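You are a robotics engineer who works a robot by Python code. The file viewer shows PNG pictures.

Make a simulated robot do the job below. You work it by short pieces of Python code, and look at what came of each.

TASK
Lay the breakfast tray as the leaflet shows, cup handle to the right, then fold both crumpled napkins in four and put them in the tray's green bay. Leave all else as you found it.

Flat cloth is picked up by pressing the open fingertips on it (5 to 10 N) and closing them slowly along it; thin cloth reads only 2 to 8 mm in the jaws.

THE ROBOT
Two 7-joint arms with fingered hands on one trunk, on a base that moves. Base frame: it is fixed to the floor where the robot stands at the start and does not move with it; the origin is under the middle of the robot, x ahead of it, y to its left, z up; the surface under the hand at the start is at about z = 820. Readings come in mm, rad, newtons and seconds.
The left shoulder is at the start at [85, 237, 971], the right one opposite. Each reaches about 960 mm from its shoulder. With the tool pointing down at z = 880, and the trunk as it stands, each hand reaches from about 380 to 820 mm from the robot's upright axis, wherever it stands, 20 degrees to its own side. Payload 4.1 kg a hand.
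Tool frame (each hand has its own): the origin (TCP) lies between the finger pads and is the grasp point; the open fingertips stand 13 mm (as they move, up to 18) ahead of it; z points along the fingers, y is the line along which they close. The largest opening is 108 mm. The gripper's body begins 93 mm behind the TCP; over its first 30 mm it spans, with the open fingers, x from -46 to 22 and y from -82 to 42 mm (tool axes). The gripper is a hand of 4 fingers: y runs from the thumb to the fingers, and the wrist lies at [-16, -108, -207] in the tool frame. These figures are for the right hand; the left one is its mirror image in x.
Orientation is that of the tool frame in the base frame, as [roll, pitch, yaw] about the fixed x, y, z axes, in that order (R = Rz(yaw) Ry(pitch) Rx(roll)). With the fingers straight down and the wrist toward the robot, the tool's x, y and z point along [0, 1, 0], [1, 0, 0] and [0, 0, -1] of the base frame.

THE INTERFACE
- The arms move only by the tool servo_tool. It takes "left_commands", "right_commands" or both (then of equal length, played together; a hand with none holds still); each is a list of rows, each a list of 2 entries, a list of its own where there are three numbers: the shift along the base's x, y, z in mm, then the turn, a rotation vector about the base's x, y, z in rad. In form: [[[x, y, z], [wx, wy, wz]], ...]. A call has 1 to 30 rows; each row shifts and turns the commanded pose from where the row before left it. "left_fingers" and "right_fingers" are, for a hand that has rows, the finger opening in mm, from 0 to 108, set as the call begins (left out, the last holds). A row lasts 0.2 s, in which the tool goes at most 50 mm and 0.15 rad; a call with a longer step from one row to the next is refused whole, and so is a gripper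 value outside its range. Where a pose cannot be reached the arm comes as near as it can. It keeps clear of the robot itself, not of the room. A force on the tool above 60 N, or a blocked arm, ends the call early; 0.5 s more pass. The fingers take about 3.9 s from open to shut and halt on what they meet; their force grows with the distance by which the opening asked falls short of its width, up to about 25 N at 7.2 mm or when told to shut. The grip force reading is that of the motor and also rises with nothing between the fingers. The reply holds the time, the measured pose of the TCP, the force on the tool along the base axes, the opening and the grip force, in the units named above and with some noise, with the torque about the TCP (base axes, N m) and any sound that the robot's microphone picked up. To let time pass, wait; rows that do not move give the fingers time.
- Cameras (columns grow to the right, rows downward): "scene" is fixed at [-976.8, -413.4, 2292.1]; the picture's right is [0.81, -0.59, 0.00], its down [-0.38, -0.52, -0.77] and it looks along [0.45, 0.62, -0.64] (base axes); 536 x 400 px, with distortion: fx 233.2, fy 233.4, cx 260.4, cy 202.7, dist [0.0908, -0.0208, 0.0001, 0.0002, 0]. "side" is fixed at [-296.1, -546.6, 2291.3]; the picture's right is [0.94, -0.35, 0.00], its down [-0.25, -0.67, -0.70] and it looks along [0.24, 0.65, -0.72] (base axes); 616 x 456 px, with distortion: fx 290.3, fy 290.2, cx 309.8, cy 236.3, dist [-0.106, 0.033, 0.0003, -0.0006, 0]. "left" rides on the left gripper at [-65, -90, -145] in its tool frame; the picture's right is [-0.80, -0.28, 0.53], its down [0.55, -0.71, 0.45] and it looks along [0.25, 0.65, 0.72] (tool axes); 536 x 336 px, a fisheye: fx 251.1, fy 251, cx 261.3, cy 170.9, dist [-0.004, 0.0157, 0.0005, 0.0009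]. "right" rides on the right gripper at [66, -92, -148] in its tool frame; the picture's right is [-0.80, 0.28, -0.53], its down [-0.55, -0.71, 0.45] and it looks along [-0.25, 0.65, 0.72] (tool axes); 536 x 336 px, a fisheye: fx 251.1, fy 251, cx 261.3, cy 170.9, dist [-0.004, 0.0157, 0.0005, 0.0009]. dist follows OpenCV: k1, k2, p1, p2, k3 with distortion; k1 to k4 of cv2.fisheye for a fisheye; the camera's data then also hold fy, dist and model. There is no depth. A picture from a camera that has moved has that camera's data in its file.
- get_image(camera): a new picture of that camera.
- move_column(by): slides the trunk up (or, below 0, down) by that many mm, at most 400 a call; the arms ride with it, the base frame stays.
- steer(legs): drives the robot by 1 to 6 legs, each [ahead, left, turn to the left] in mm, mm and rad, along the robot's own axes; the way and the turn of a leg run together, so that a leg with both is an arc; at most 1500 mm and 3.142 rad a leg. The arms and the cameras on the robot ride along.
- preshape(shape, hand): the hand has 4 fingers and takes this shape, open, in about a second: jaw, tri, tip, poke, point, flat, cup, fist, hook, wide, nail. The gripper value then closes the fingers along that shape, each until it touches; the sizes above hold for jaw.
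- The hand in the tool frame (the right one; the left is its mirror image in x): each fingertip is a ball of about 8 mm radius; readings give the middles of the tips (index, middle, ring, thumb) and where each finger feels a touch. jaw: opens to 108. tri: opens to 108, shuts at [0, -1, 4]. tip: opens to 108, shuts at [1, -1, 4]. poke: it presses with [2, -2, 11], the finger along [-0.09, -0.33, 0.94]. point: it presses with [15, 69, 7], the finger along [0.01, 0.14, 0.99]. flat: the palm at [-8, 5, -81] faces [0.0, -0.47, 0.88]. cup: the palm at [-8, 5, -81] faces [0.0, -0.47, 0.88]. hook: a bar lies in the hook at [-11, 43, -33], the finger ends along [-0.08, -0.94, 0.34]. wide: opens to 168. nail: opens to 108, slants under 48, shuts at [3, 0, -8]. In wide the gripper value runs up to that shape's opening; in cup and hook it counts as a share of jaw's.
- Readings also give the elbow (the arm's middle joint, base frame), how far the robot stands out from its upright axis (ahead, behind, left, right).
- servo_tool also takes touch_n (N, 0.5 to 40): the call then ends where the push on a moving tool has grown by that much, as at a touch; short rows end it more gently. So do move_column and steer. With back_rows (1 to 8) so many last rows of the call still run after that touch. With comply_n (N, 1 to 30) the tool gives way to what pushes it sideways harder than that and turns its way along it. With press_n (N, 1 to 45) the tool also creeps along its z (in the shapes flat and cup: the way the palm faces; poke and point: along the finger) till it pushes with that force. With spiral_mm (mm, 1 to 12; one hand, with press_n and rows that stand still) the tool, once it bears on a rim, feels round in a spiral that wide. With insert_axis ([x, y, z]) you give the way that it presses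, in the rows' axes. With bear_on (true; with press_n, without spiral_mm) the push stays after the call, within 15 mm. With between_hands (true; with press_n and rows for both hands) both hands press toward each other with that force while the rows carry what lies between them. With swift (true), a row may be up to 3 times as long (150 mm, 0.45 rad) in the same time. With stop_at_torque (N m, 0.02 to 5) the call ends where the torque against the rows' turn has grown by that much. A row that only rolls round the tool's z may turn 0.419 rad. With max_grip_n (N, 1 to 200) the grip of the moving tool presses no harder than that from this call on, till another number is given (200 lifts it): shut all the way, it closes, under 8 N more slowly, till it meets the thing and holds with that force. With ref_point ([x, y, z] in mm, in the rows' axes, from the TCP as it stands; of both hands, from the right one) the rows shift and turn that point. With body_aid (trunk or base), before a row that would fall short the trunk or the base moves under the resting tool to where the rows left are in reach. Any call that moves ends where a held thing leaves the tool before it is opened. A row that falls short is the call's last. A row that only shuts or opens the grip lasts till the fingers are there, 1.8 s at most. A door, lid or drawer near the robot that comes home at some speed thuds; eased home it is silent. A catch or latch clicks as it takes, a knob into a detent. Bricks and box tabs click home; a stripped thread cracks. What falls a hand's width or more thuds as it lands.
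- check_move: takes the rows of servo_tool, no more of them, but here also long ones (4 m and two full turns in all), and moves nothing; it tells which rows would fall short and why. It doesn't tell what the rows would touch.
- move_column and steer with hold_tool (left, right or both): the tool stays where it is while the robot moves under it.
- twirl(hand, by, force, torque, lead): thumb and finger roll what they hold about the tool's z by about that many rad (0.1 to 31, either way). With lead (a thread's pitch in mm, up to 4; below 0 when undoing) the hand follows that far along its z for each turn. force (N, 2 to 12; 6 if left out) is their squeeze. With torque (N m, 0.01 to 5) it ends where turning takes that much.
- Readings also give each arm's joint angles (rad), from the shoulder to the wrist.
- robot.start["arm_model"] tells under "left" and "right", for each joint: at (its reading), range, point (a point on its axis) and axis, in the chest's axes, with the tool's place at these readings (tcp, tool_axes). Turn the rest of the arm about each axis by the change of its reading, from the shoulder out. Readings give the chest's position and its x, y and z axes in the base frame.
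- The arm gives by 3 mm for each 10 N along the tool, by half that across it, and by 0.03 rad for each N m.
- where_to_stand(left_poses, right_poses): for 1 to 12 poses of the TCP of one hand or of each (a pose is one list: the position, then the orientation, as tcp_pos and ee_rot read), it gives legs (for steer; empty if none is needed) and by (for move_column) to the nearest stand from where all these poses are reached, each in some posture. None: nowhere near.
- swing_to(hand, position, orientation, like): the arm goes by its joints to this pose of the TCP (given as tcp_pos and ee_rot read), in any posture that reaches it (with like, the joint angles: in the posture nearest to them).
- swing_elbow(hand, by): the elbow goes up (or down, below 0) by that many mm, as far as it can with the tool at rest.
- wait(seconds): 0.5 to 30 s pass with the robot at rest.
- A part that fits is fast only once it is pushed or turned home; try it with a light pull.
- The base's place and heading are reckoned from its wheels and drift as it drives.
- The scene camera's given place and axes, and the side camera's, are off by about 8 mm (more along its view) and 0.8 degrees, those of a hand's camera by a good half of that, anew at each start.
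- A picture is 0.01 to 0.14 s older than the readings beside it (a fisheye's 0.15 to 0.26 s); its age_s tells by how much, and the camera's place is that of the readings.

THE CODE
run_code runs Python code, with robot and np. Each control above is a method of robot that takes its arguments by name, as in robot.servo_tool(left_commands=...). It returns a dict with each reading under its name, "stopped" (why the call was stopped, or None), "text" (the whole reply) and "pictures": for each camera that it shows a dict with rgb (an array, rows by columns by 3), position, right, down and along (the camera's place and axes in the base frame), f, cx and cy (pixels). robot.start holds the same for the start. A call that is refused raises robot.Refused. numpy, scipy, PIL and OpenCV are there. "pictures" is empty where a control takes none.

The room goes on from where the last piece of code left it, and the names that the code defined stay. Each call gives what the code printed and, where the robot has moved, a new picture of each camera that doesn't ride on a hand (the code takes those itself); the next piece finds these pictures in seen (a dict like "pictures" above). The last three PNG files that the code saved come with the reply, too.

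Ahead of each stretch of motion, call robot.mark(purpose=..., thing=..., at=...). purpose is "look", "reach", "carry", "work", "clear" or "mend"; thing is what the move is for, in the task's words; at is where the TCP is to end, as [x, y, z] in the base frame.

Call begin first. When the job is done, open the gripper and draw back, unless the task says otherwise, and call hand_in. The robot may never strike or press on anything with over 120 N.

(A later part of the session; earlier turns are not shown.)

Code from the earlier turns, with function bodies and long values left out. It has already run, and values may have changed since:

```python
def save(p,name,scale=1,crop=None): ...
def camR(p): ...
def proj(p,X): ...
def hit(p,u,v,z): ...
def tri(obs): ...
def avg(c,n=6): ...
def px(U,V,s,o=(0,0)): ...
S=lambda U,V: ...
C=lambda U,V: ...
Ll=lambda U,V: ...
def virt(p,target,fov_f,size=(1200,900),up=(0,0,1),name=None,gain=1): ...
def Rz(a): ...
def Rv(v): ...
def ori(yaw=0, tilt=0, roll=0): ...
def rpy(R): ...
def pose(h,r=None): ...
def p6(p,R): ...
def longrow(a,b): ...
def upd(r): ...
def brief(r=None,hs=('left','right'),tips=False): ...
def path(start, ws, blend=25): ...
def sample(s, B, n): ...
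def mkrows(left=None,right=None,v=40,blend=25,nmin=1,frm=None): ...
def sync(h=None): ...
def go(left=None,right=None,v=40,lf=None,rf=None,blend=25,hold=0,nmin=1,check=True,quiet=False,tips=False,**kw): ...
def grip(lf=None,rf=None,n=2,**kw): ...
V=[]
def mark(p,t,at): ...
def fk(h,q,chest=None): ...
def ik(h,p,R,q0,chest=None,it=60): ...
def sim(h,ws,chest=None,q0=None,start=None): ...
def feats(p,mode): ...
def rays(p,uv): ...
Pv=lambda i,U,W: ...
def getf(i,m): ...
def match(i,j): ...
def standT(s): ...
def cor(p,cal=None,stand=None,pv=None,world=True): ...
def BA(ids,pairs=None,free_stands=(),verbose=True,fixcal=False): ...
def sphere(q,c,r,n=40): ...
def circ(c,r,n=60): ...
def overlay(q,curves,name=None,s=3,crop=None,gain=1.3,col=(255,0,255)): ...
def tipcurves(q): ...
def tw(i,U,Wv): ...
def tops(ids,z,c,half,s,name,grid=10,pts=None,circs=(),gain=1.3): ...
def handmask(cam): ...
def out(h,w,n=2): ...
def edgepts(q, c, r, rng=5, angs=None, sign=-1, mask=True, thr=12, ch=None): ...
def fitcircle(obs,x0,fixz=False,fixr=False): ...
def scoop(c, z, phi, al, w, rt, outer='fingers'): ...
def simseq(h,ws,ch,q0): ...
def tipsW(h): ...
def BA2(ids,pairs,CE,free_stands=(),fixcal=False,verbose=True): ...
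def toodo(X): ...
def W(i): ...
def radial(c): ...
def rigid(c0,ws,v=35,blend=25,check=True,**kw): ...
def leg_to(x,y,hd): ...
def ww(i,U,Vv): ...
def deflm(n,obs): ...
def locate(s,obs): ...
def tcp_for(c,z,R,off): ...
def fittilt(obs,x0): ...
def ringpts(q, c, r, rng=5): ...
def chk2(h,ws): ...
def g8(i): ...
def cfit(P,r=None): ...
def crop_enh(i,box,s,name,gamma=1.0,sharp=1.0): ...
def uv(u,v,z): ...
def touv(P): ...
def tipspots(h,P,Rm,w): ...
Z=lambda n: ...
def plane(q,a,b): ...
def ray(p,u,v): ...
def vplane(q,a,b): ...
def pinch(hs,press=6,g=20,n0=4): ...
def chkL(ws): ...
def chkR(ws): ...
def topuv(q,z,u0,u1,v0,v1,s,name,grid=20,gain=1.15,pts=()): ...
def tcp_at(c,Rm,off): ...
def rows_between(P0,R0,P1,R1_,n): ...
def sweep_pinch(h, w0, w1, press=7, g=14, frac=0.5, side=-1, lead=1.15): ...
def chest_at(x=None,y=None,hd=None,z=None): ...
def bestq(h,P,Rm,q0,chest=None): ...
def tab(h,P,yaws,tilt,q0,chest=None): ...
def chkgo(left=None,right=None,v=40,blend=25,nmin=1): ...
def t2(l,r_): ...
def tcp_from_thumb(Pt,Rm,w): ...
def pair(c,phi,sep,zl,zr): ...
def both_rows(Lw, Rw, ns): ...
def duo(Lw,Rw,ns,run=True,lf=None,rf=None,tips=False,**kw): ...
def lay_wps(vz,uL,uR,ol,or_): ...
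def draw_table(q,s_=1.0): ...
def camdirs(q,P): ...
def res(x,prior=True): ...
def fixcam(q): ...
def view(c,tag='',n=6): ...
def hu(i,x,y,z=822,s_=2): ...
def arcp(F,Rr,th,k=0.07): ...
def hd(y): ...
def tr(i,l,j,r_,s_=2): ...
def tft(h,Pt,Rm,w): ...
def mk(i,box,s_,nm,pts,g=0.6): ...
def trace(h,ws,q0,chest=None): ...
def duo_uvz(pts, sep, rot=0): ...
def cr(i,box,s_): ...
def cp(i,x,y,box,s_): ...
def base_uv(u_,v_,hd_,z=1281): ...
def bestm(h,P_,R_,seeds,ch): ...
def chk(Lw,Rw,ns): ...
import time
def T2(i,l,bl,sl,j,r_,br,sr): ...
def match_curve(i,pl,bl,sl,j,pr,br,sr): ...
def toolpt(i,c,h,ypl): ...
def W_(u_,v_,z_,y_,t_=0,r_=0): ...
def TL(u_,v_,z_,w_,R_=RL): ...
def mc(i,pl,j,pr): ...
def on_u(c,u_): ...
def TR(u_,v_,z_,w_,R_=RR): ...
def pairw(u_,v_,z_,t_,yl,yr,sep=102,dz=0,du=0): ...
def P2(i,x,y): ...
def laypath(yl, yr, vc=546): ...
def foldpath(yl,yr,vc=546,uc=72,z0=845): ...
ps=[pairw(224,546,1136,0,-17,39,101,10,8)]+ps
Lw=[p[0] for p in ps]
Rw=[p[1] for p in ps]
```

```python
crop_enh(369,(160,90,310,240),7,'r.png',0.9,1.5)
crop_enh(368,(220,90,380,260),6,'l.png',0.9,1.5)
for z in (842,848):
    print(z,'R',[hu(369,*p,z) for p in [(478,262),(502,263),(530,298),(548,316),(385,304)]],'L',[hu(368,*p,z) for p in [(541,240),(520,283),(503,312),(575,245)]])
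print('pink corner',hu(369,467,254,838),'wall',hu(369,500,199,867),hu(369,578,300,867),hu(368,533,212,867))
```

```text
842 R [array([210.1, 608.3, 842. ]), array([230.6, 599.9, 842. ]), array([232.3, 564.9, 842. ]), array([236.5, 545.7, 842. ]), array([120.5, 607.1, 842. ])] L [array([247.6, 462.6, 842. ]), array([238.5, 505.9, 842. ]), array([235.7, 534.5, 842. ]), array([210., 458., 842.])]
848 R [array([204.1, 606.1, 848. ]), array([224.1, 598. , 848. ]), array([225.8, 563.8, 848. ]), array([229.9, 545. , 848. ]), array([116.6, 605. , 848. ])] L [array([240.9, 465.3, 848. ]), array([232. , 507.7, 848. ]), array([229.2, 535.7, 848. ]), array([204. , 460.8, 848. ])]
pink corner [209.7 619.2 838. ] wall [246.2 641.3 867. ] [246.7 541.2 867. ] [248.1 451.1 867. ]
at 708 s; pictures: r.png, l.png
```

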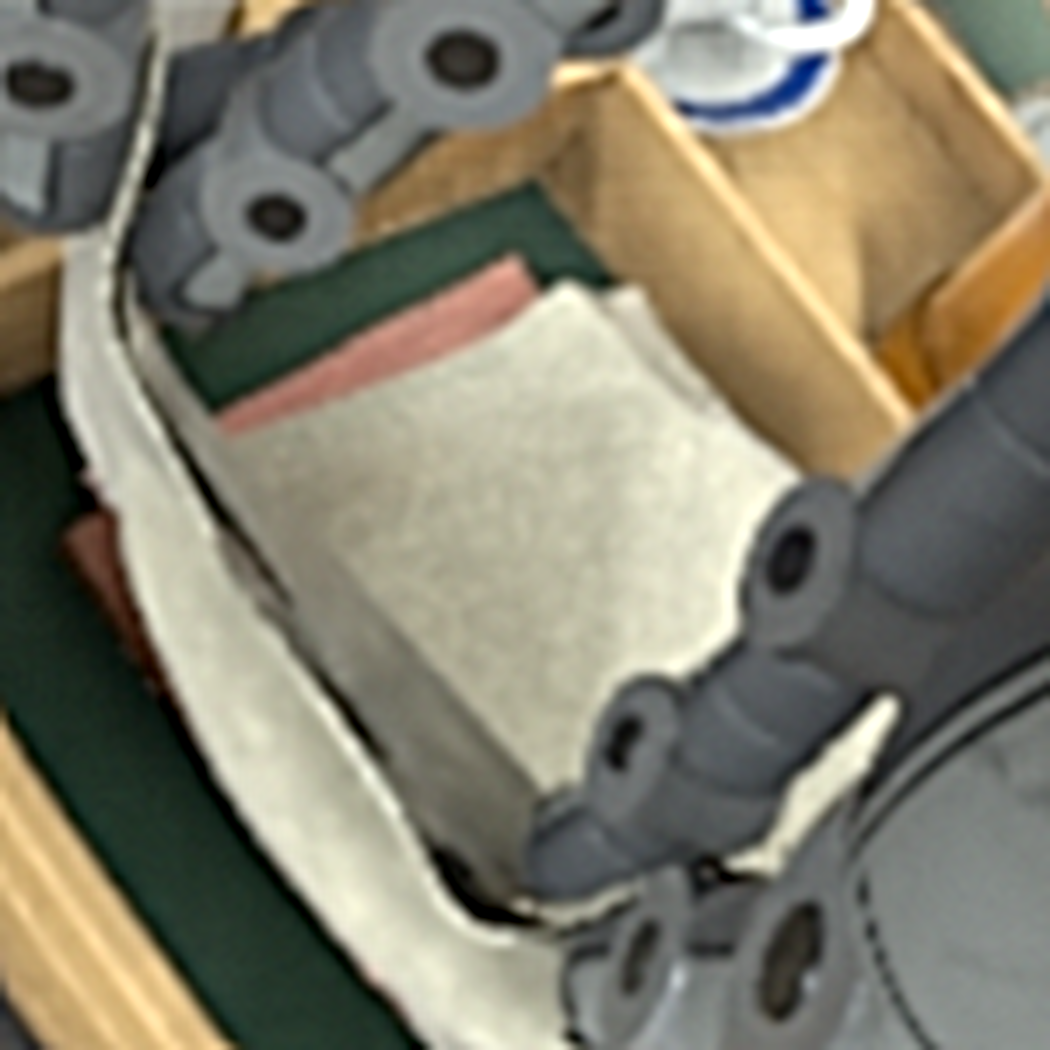

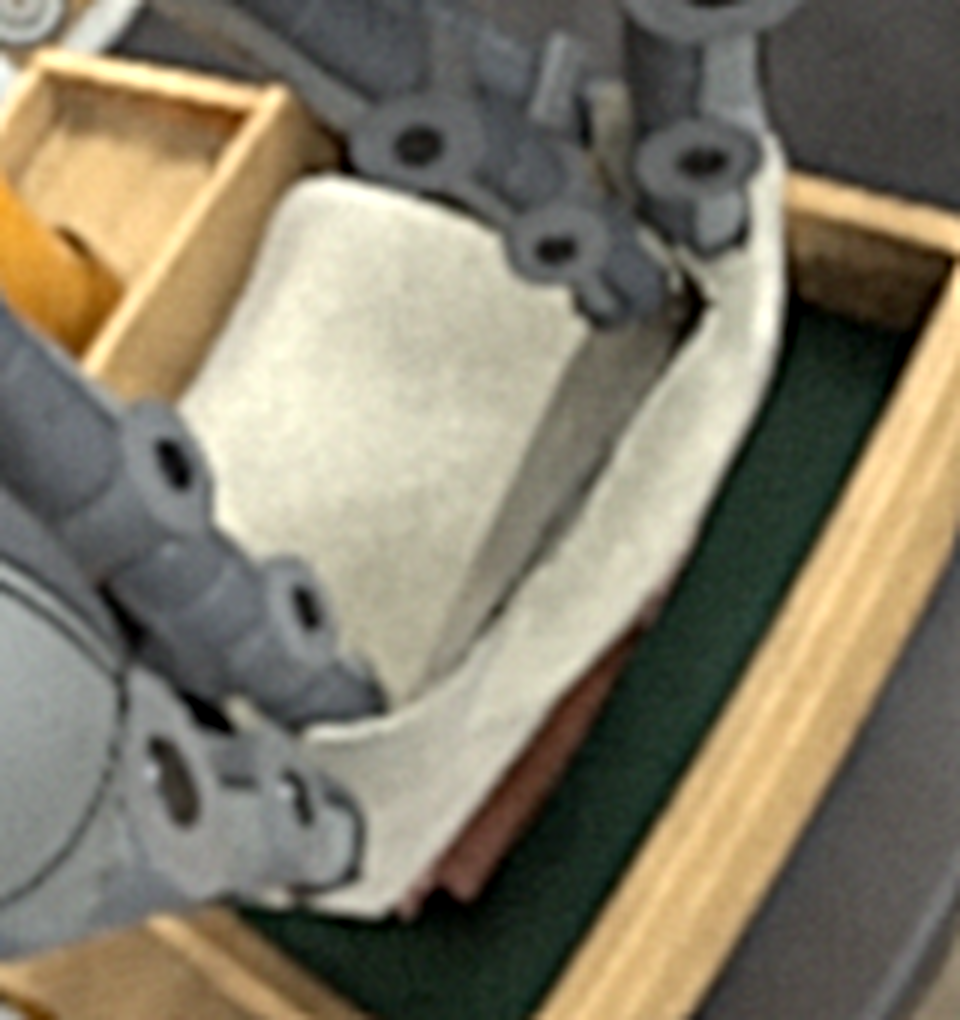

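```python
ps=[]
for (du_,dz_),t_,vc in zip([(10,121),(50,109),(88,80),(111,47),(120,20)],[0,-2,-4,-6,-7],[544,541,539,538,538]):
    n_=np.array([du_,dz_])/np.hypot(du_,dz_)
    ps.append(pairw(88+du_,vc,847+dz_,t_,-17,39,102,8*n_[1],3-8*n_[0]))
Lw=[p[0] for p in ps]; Rw=[p[1] for p in ps]
print([touv(p[0]) for p in Lw],[touv(p[0]) for p in Rw])
duo(Lw,Rw,[3,3,3,3,4],run=False)
mark('work','cream napkin',Rw[-1][0])
r=duo(Lw,Rw,[3,3,3,3,4])
time.sleep(1.0)
_=view('left','fold4',6); _=view('right','fold4',6); _=view('side','fold4',10); print(len(V))
save(V[-3],'l.png',2); save(V[-2],'r.png',2); crop_enh(len(V)-1,(380,270,470,360),10,'s.png',0.8,True)
```

```text
[array([ 96.8, 595. , 972. ]), array([138.2, 592. , 959.6]), array([177.5, 590. , 929.7]), array([201.2, 589. , 895.6]), array([210.4, 589. , 867.7])] [array([ 99.2, 493. , 965. ]), array([137.8, 490. , 953.4]), array([174.5, 488. , 925.3]), array([196.8, 487. , 893.4]), array([205.6, 487. , 867.3])]
n 16 {'left': (np.float64(19.0), np.float64(0.013)), 'right': (np.float64(17.7), np.float64(0.013))} sep [101, 101, 102, 102, 102, 102, 102, 102, 102, 102, 102, 102, 102, 102, 102, 102, 102]
every row is in reach
t 711.6 stopped: None | base [-27.9, -302.5, 0.169] chest z 1280.2
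  left [612.9  41.4 868.7] rot [ -0.1   7.  -16.9] F [0.4, -0.6, 3.2] T [-0.14, 0.1, 0.03] w 0.0 g 14.4 q [1.052, 0.974, -1.449, 1.691, 0.93, -0.731, 0.745] elb [255.0, 240.0, 1207.0]
  right [629.8 -58.5 866.1] rot [-0.2  6.9 38.8] F [-2.0, 4.0, 0.7] T [-0.06, -0.17, -0.05] w 0.0 g 14.7 q [1.18, 0.183, -1.094, 0.929, -2.251, 0.998, -2.663] elb [446.0, -428.0, 1147.0]
   > left joints allow a turn about the tool's z of: [1.571, -0.698]
   > right joints allow a turn about the tool's z of: [0.698, -0.175]
  uv left [211.  589.9 868.7] err [0.3 0.9 1. ]
  uv right [206.  488.7 866.1] err [ 0.1  1.7 -1.2]
374
at 712 s; pictures: scene, side, l.png, r.png, s.png
```

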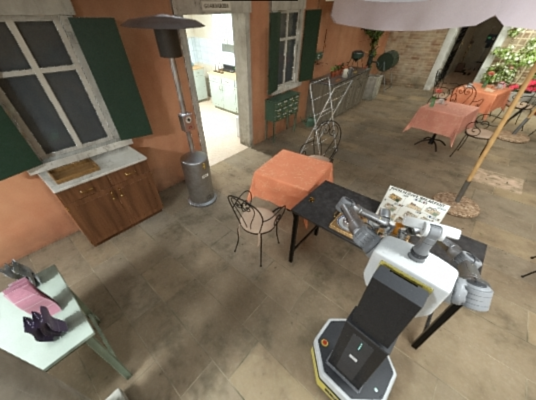

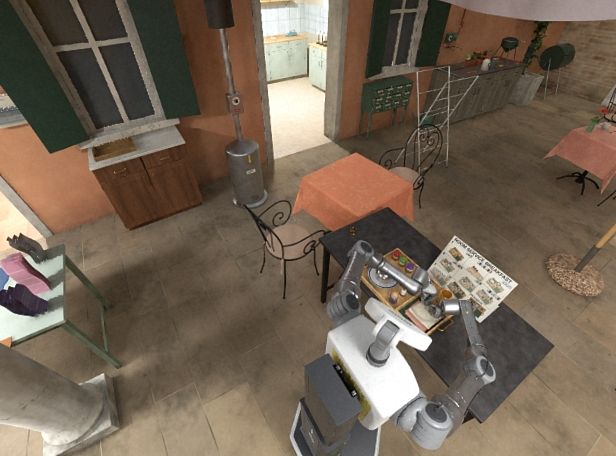

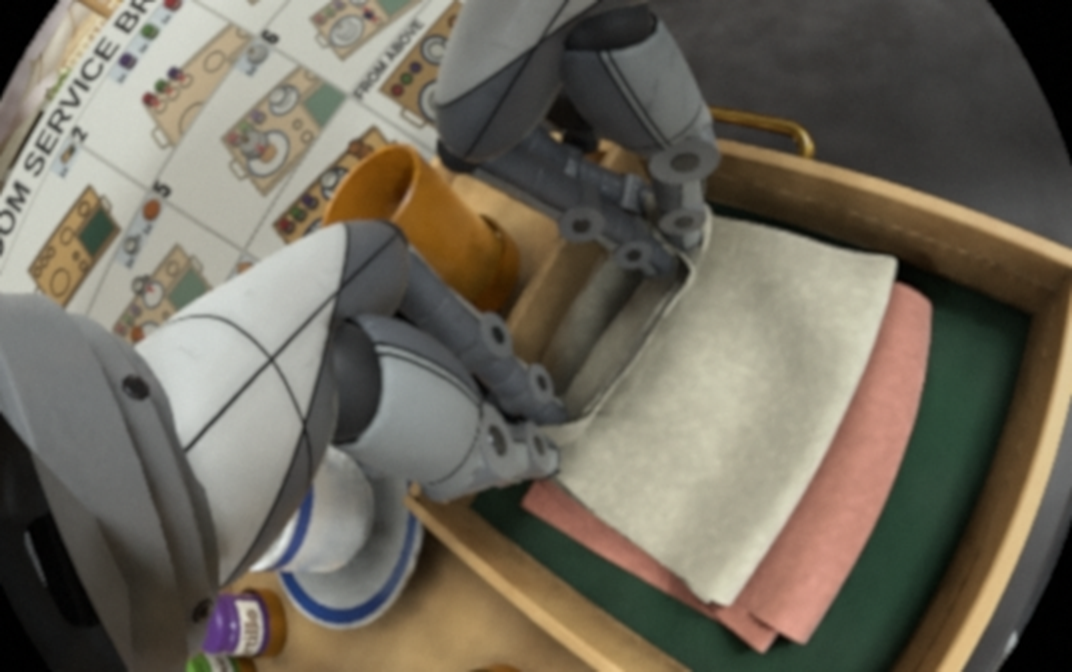

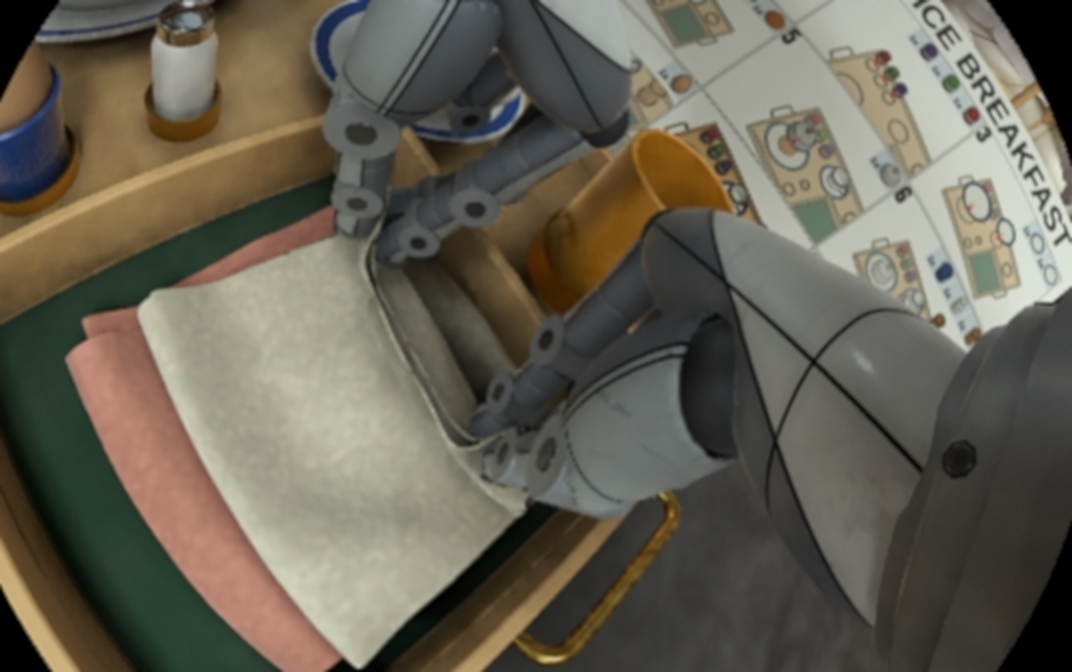

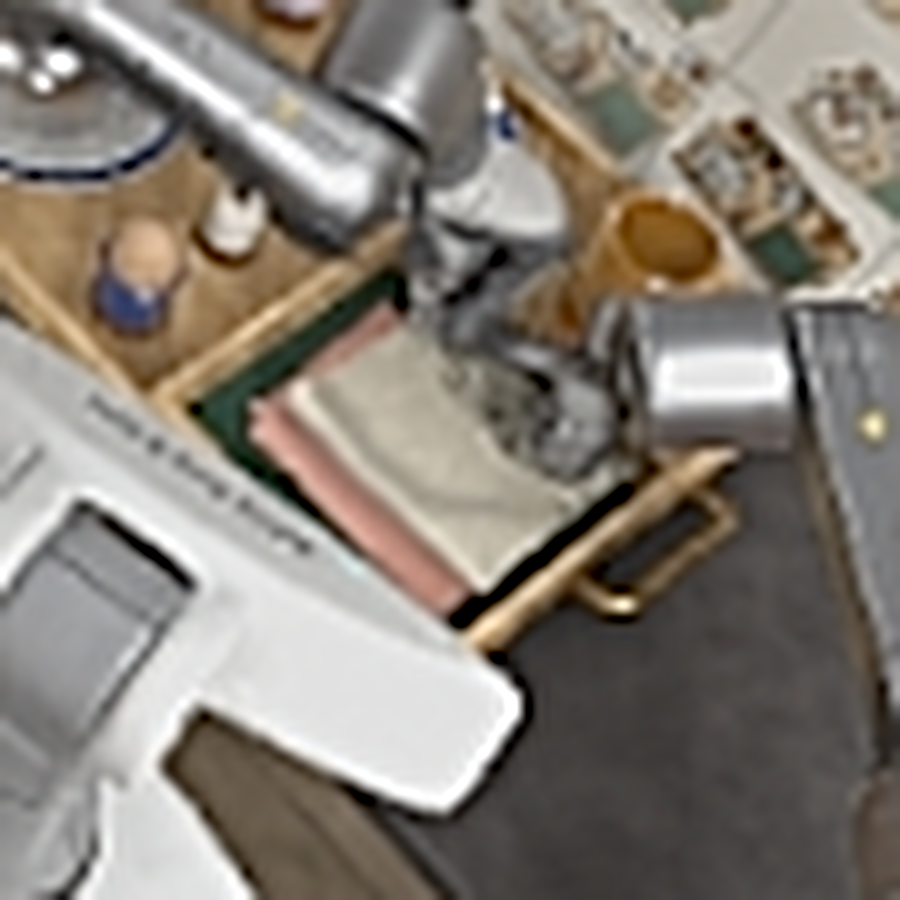

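```python
print('crease L',tr(371,(724,604),372,(138,310)),'crease R',tr(371,(896,259),372,(360,668)))
print('pink crease',tr(371,(805,642),372,(66,360)),tr(371,(765,653),372,(83,319)))
print('z=850',hu(371,724,604,850),hu(371,896,259,850),hu(372,138,310,850),hu(372,360,668,850))
crop_enh(371,(240,90,380,260),6,'l.png',0.8,1.5)
crop_enh(372,(150,90,300,280),6,'r.png',0.8,1.5)
for h in ('left','right'): print(h,[touv(t_) for t_ in tipsW(h)])
```

```text
crease L (array([115. , 605.3, 844.8]), np.float64(0.7)) crease R (array([114.5, 459.2, 849.9]), np.float64(0.2))
pink crease (array([ 81.7, 602.1, 842.2]), np.float64(0.3)) (array([ 92.7, 612.8, 843.6]), np.float64(0.7))
z=850 [115.5 604.4 850. ] [114.6 459.3 850. ] [114.4 602.6 850. ] [114.3 459.2 850. ]
left [array([209.7, 577.6, 863.1]), array([218.8, 594.3, 863.1]), array([227.5, 610.9, 939.2]), array([202.9, 594.3, 865.9])]
right [array([204. , 500.6, 860.6]), array([210.7, 475.3, 863.4]), array([221.1, 466.6, 937.1]), array([199.4, 486.4, 862.6])]
at 712 s; pictures: l.png, r.png
```

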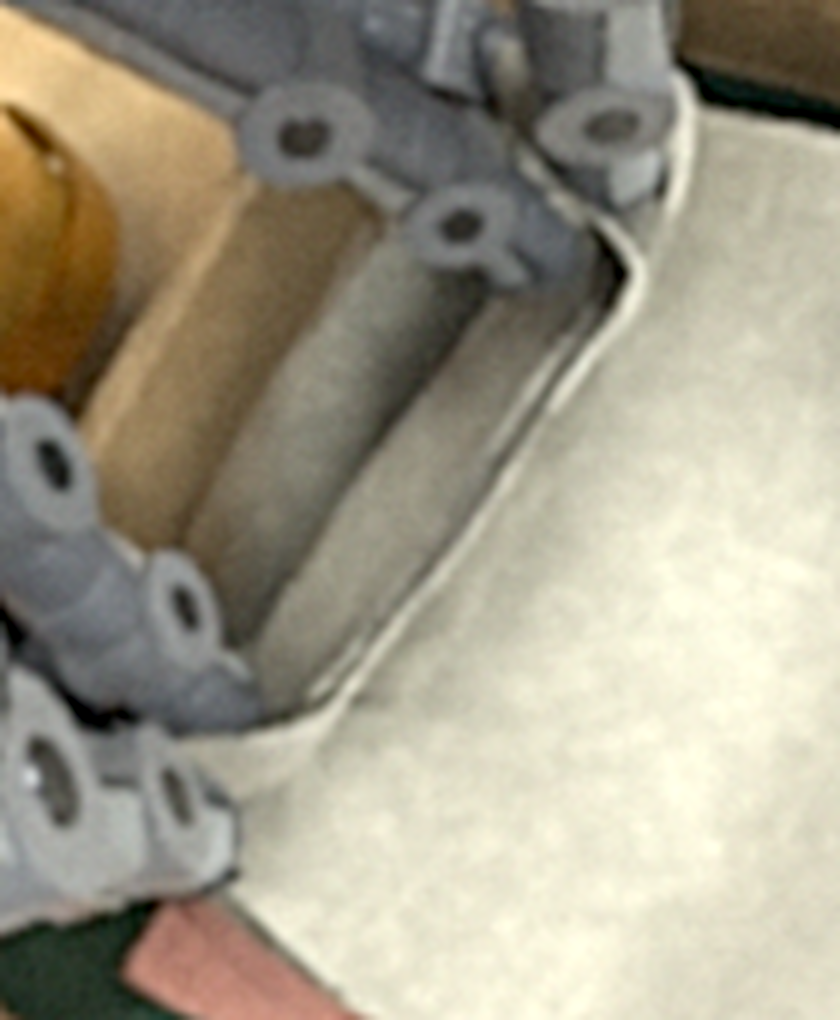

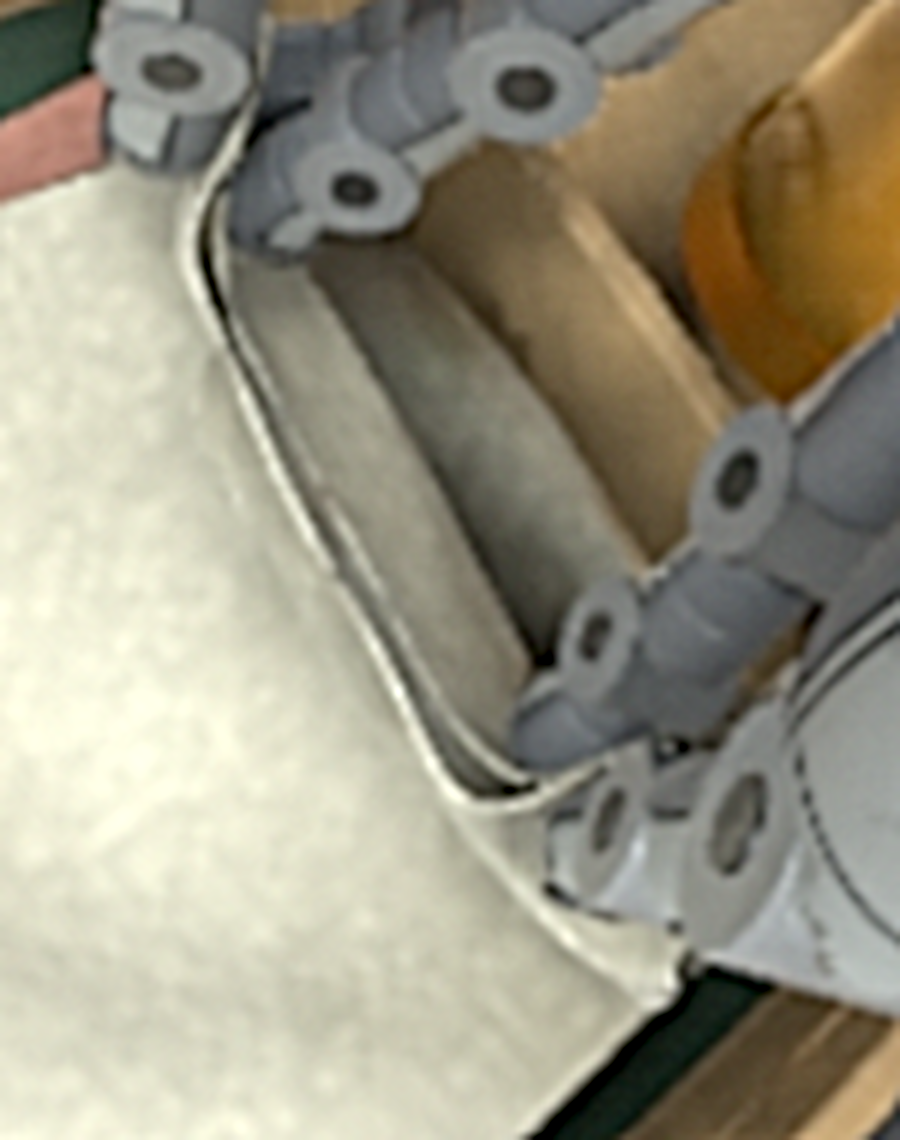

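```python
ps=[pairw(200,538,902,-5,-17,39,102,3,-4),pairw(165,539,948,-3,-17,39,102,6,-2),pairw(110,541,972,0,-17,39,102,8,2),pairw(62,543,960,0,-17,39,102,8,4),pairw(34,543,939,0,-17,39,102,8,4)]
Lw=[p[0] for p in ps]; Rw=[p[1] for p in ps]
duo(Lw,Rw,[3,3,3,3,3],run=False)
mark('mend','cream napkin',Rw[-1][0])
r=duo(Lw,Rw,[3,3,3,3,3])
time.sleep(0.8)
_=view('left','turn4',6); _=view('right','turn4',6); print(len(V))
save(V[-2],'l.png',2); save(V[-1],'r.png',2)
```

```text
n 15 {'left': (np.float64(24.3), np.float64(0.019)), 'right': (np.float64(22.5), np.float64(0.019))} sep [102, 102, 102, 102, 102, 102, 102, 102, 102, 102, 102, 102, 102, 102, 102, 102]
every row is in reach
t 715.1 stopped: None | base [-27.9, -302.5, 0.169] chest z 1281.9
  left [436.9   8.7 943.3] rot [ -0.1  -0.2 -16.8] F [0.5, 0.9, 2.4] T [-0.29, 0.02, -0.09] w 0.0 g 14.3 q [0.791, 1.314, -1.337, 2.379, 0.436, -0.897, 1.152] elb [126.0, 312.0, 1231.0]
  right [462.5 -89.8 935. ] rot [ 0.1 -0.  39. ] F [-3.0, 3.1, -1.8] T [0.1, -0.45, -0.08] w 0.0 g 14.1 q [1.127, 0.365, -1.159, 1.782, -2.512, 1.363, -2.093] elb [456.0, -500.0, 1146.0]
   > left joints allow a turn about the tool's z of: [0.698, -0.873]
   > right joints allow a turn about the tool's z of: [1.396, -0.698]
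  uv left [ 32.1 595.7 943.3] err [-0.3  1.7  0.3]
  uv right [ 35.9 494.  935. ] err [-0.5  1.9 -1. ]
376
at 715 s; pictures: scene, side, l.png, r.png
```

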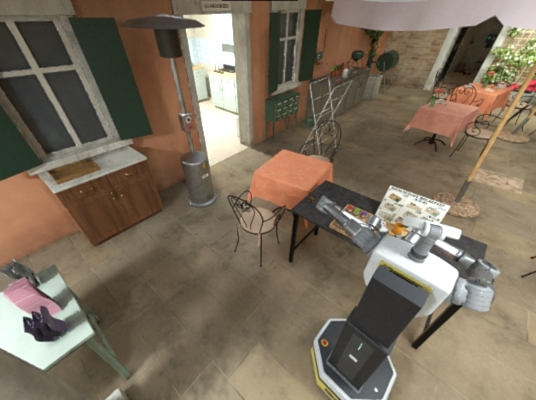

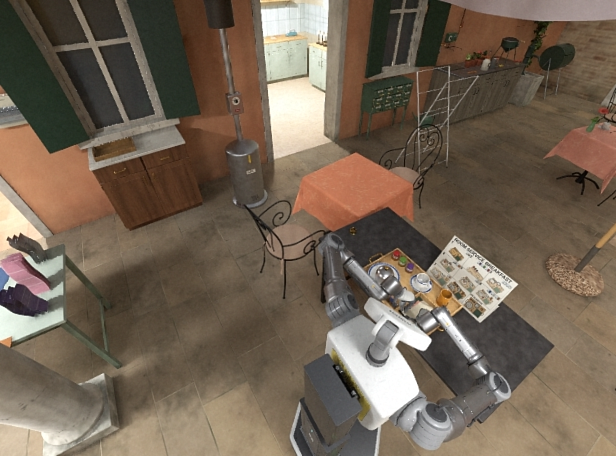

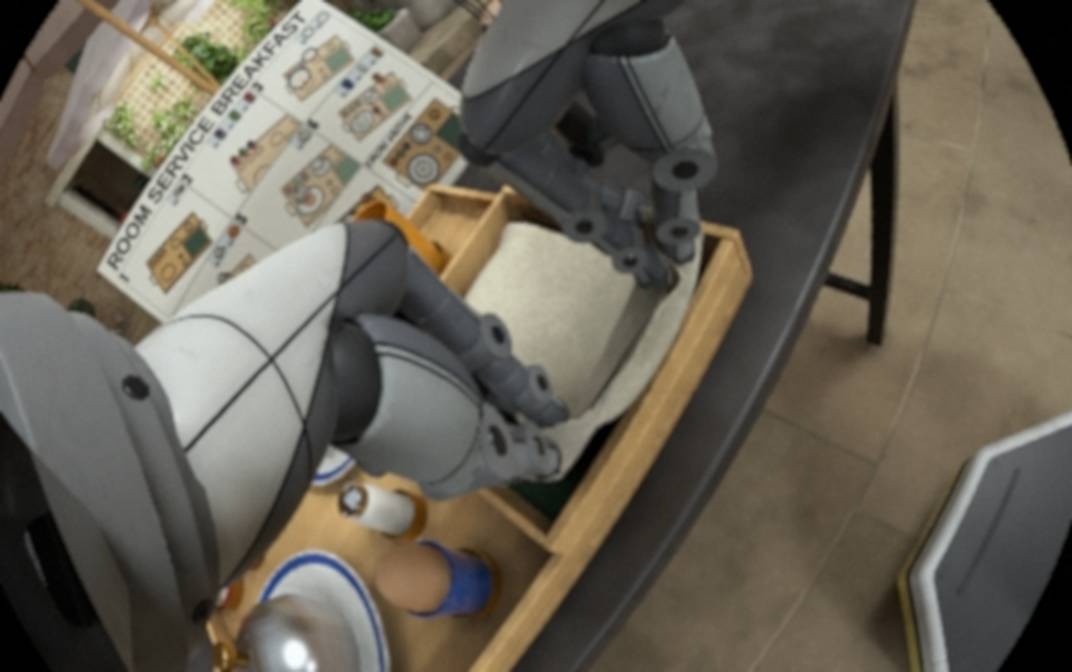

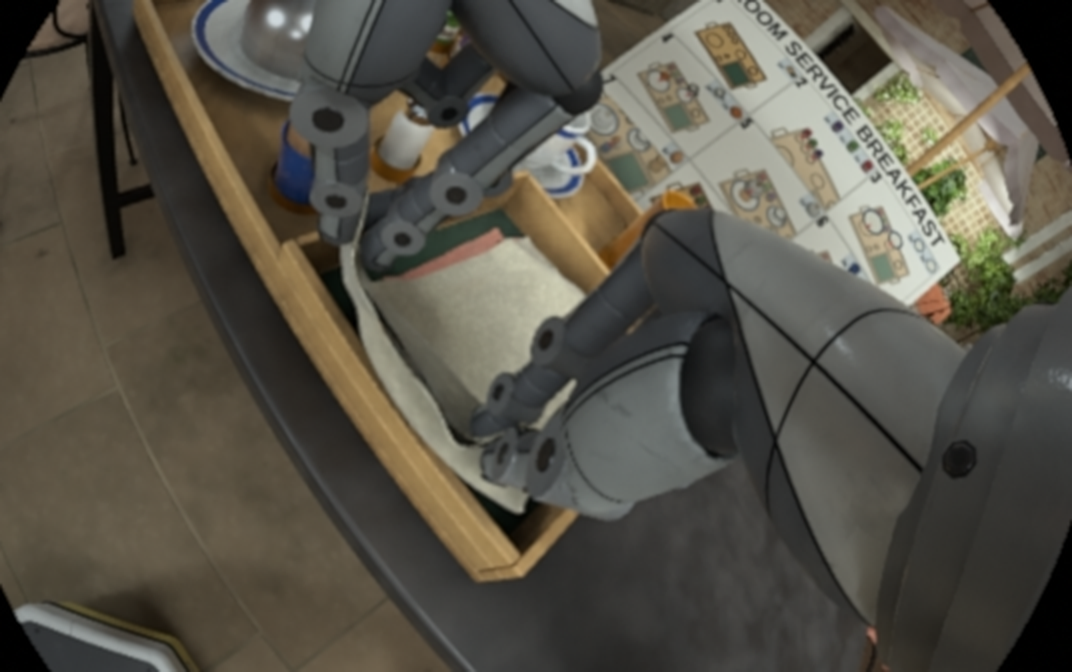

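```python
print([hu(375,*p,848) for p in [(506,237),(527,238),(583,294)]],[hu(374,*p,848) for p in [(509,223),(466,297)]])
ps=[]
for (u_,z_),t_,vc in zip([(62,952),(106,964),(146,952),(182,924),(203,893),(210,868)],[0,0,-2,-4,-6,-7],[543,542,540,539,538,538]):
    n_=np.array([u_-96,z_-847.]); n_/=np.linalg.norm(n_)
    ps.append(pairw(u_,vc,z_,t_,-17,39,102,8*n_[1],2-6*max(n_[0],0)))
Lw=[p[0] for p in ps]; Rw=[p[1] for p in ps]
duo(Lw,Rw,[3,3,3,3,3,4],run=False)
mark('work','cream napkin',Rw[-1][0])
r=duo(Lw,Rw,[3,3,3,3,3,4])
time.sleep(1.0)
_=view('left','fold4b',6); _=view('right','fold4b',6); print(len(V))
save(V[-2],'l.png',2); save(V[-1],'r.png',2)
```

```text
[array([199.1, 605.9, 848. ]), array([217.8, 599.1, 848. ]), array([231.1, 540.3, 848. ])] [array([240.6, 466.4, 848. ]), array([230.8, 540.1, 848. ])]
n 19 {'left': (np.float64(17.7), np.float64(0.012)), 'right': (np.float64(17.3), np.float64(0.012))} sep [102, 102, 102, 102, 102, 102, 102, 102, 102, 102, 102, 102, 102, 102, 102, 102, 102, 102, 102, 102]
every row is in reach
t 719.4 stopped: None | base [-28.0, -302.5, 0.169] chest z 1280.7
  left [614.1  42.5 869.5] rot [ -0.2   6.6 -16.8] F [-1.8, 0.1, 4.6] T [-0.18, -0.07, 0.08] w 0.0 g 14.2 q [1.047, 0.976, -1.442, 1.689, 0.925, -0.728, 0.744] elb [253.0, 241.0, 1206.0]
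  right [631.4 -57.4 866.7] rot [ 0.   7.1 39. ] F [-1.0, 4.7, -0.2] T [-0.2, -0.11, 0.09] w 0.0 g 14.2 q [1.185, 0.18, -1.1, 0.911, -2.236, 0.991, -2.677] elb [446.0, -426.0, 1150.0]
   > left joints allow a turn about the tool's z of: [1.571, -0.698]
   > right joints allow a turn about the tool's z of: [0.698, -0.175]
  uv left [212.4 590.7 869.5] err [0.1 1.7 0.8]
  uv right [207.8 489.4 866.7] err [-0.7  2.3 -1.6]
378
at 719 s; pictures: scene, side, l.png, r.png
```

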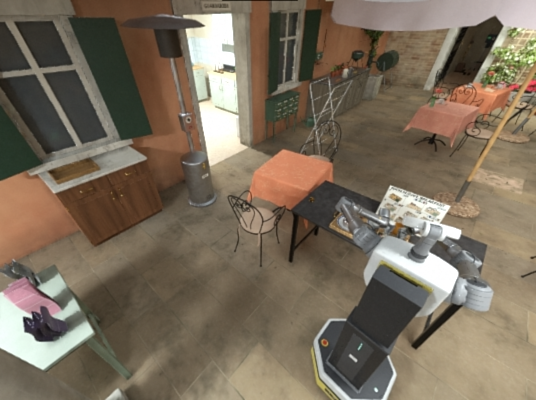

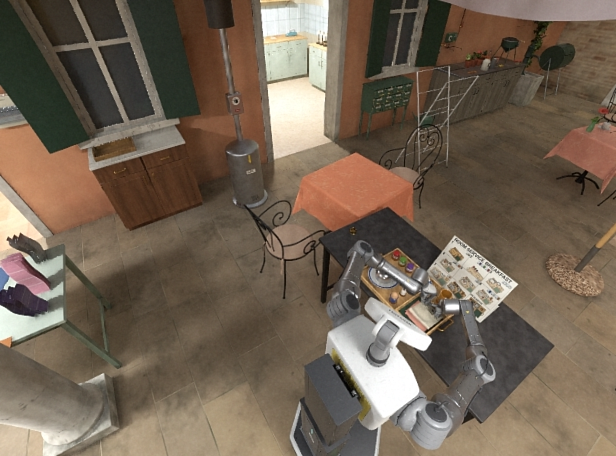

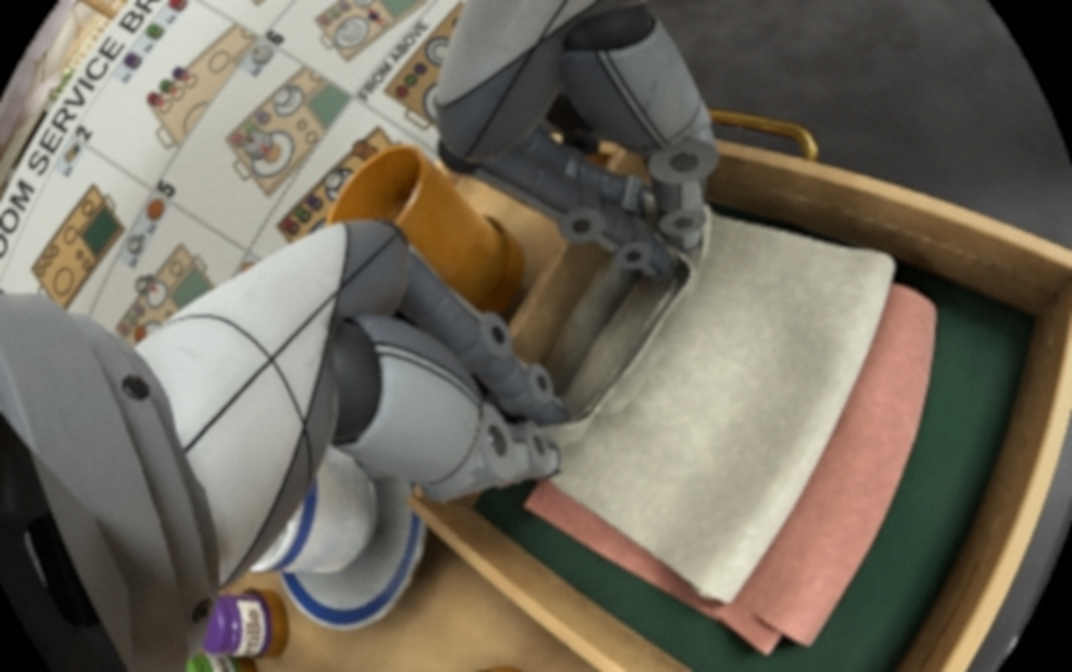

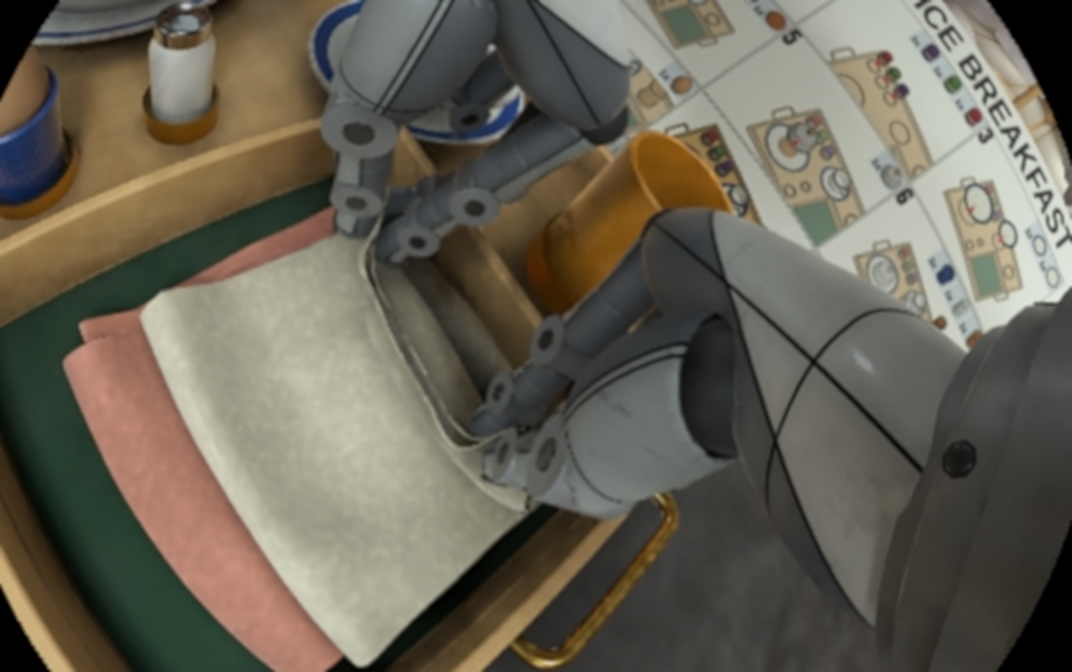

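```python
back=[pairw(185,538,905,-5,-17,39,102,3,-4),pairw(140,540,942,-2,-17,39,102,6,-1),pairw(85,542,955,0,-17,39,102,8,3),pairw(36,543,938,0,-17,39,102,8,4)]
fw=[]
for (u_,z_),t_,vc in zip([(92,942),(133,923),(169,897),(195,877),(208,866)],[-2,-5,-7,-8,-8],[542,540,539,538,538]):
    n_=np.array([u_-96,z_-847.]); n_/=np.linalg.norm(n_)
    fw.append(pairw(u_,vc,z_,t_,-17,39,102,7*n_[1],2-6*max(n_[0],0)))
ps=back+fw
duo([p[0] for p in ps],[p[1] for p in ps],[3,3,3,3,3,3,3,3,3],run=False)
mark('mend','cream napkin',back[-1][1][0])
r=duo([p[0] for p in back],[p[1] for p in back],[3,3,3,4])
mark('work','cream napkin',fw[-1][1][0])
r=duo([p[0] for p in fw],[p[1] for p in fw],[4,3,3,3,3])
time.sleep(1.0)
_=view('left','fold4c',6); _=view('right','fold4c',6); print(len(V))
save(V[-2],'l.png',2); save(V[-1],'r.png',2)
```

```text
n 27 {'left': (np.float64(25.8), np.float64(0.018)), 'right': (np.float64(24.9), np.float64(0.018))} sep [102, 102, 102, 102, 102, 102, 102, 102, 102, 102, 102, 102, 102, 102, 102, 102, 102, 102, 102, 102, 102, 102, 102, 102, 102, 102, 102, 102]
every row is in reach
t 722.5 stopped: None | base [-27.9, -302.5, 0.169] chest z 1281.9
  left [438.3   8.9 942.7] rot [ -0.2  -0.1 -16.8] F [0.4, -1.1, 2.8] T [0.18, 0.11, 0.02] w 0.0 g 14.2 q [0.791, 1.312, -1.333, 2.374, 0.442, -0.894, 1.147] elb [127.0, 311.0, 1231.0]
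  right [464.3 -89.2 934.6] rot [ 0.  -0.3 39. ] F [0.0, 2.0, -1.5] T [0.28, 0.09, 0.18] w 0.0 g 13.7 q [1.133, 0.367, -1.166, 1.778, -2.513, 1.356, -2.087] elb [457.0, -500.0, 1148.0]
   > left joints allow a turn about the tool's z of: [0.698, -0.873]
   > right joints allow a turn about the tool's z of: [1.396, -0.698]
  uv left [ 33.5 595.6 942.7] err [-0.9  1.5  0.7]
  uv right [ 37.8 494.2 934.6] err [-0.7  2.1 -0.4]
t 726.2 stopped: None | base [-28.0, -302.5, 0.169] chest z 1281.3
  left [612.   41.7 867.2] rot [  0.1   7.7 -16.9] F [-0.6, -1.1, 2.2] T [-0.11, 0.0, -0.01] w 0.0 g 13.6 q [1.063, 0.969, -1.464, 1.684, 0.942, -0.735, 0.744] elb [257.0, 239.0, 1210.0]
  right [629.8 -57.8 865.1] rot [ 0.1  7.8 38.9] F [-2.1, 3.0, 0.3] T [0.03, -0.33, -0.02] w 0.0 g 14.3 q [1.182, 0.173, -1.091, 0.901, -2.234, 1.0, -2.686] elb [445.0, -424.0, 1148.0]
   > left joints allow a turn about the tool's z of: [1.571, -0.698]
   > right joints allow a turn about the tool's z of: [0.698, -0.175]
  uv left [210.2 590.3 867.2] err [-0.1  1.4  0.6]
  uv right [206.2 489.3 865.1] err [-0.4  2.3 -1.3]
380
at 726 s; pictures: scene, side, l.png, r.png
```

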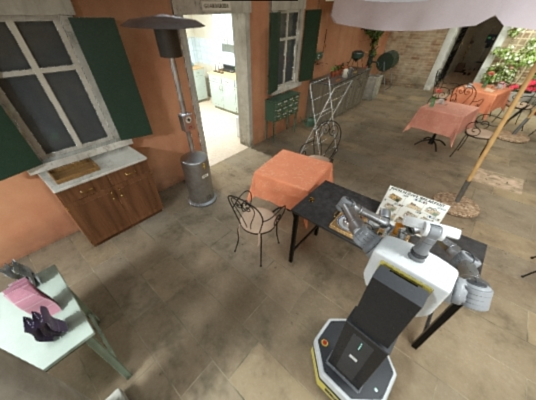

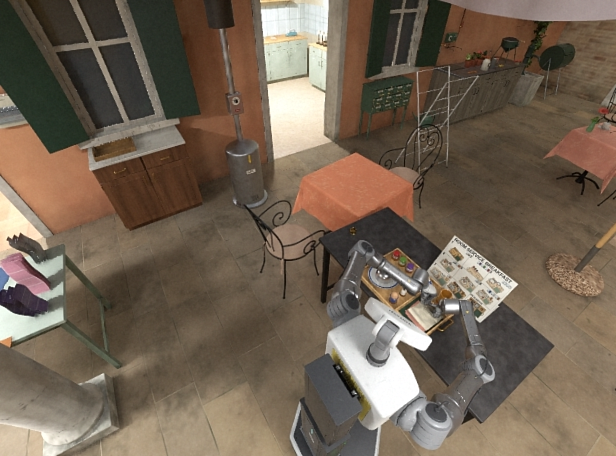

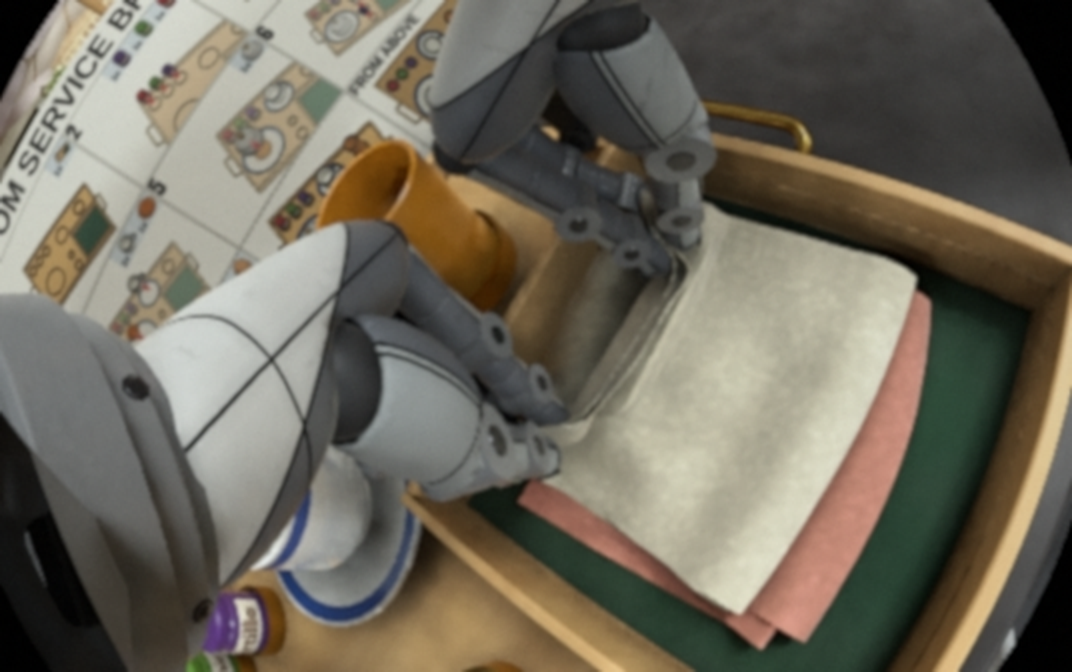

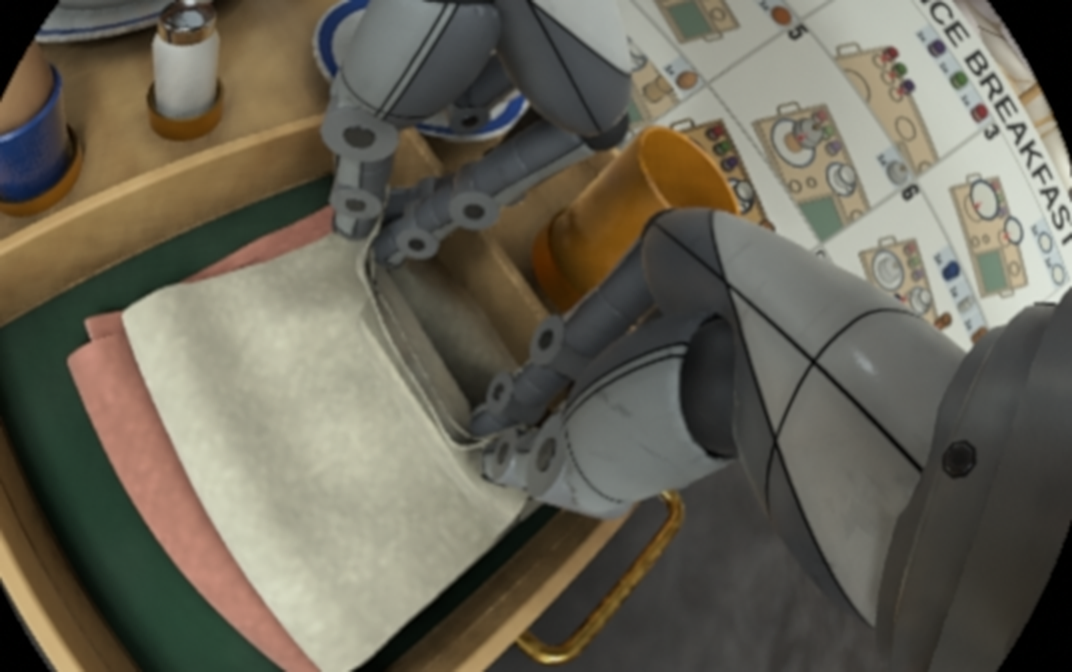

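```python
print('crease L',tr(378,(741,613),379,(121,315)),hu(378,741,613,850),'crease R',hu(378,917,278,850),hu(379,320,668,850),'mid',hu(378,850,450,850))
crop_enh(378,(240,90,380,260),6,'l.png',0.8,1.5)
crop_enh(379,(150,90,300,280),6,'r.png',0.8,1.5)
print('hem mid',tr(378,(630,365),379,(412,375)))
```

```text
crease L (array([107.5, 604.5, 849.9]), np.float64(0.2)) [107.4 604.5 850. ] crease R [103.1 465.2 850. ] [103.5 467.9 850. ] mid [102.9 537.  850. ]
hem mid (array([218.4, 538.5, 795.5]), np.float64(1.0))
at 726 s; pictures: l.png, r.png
```

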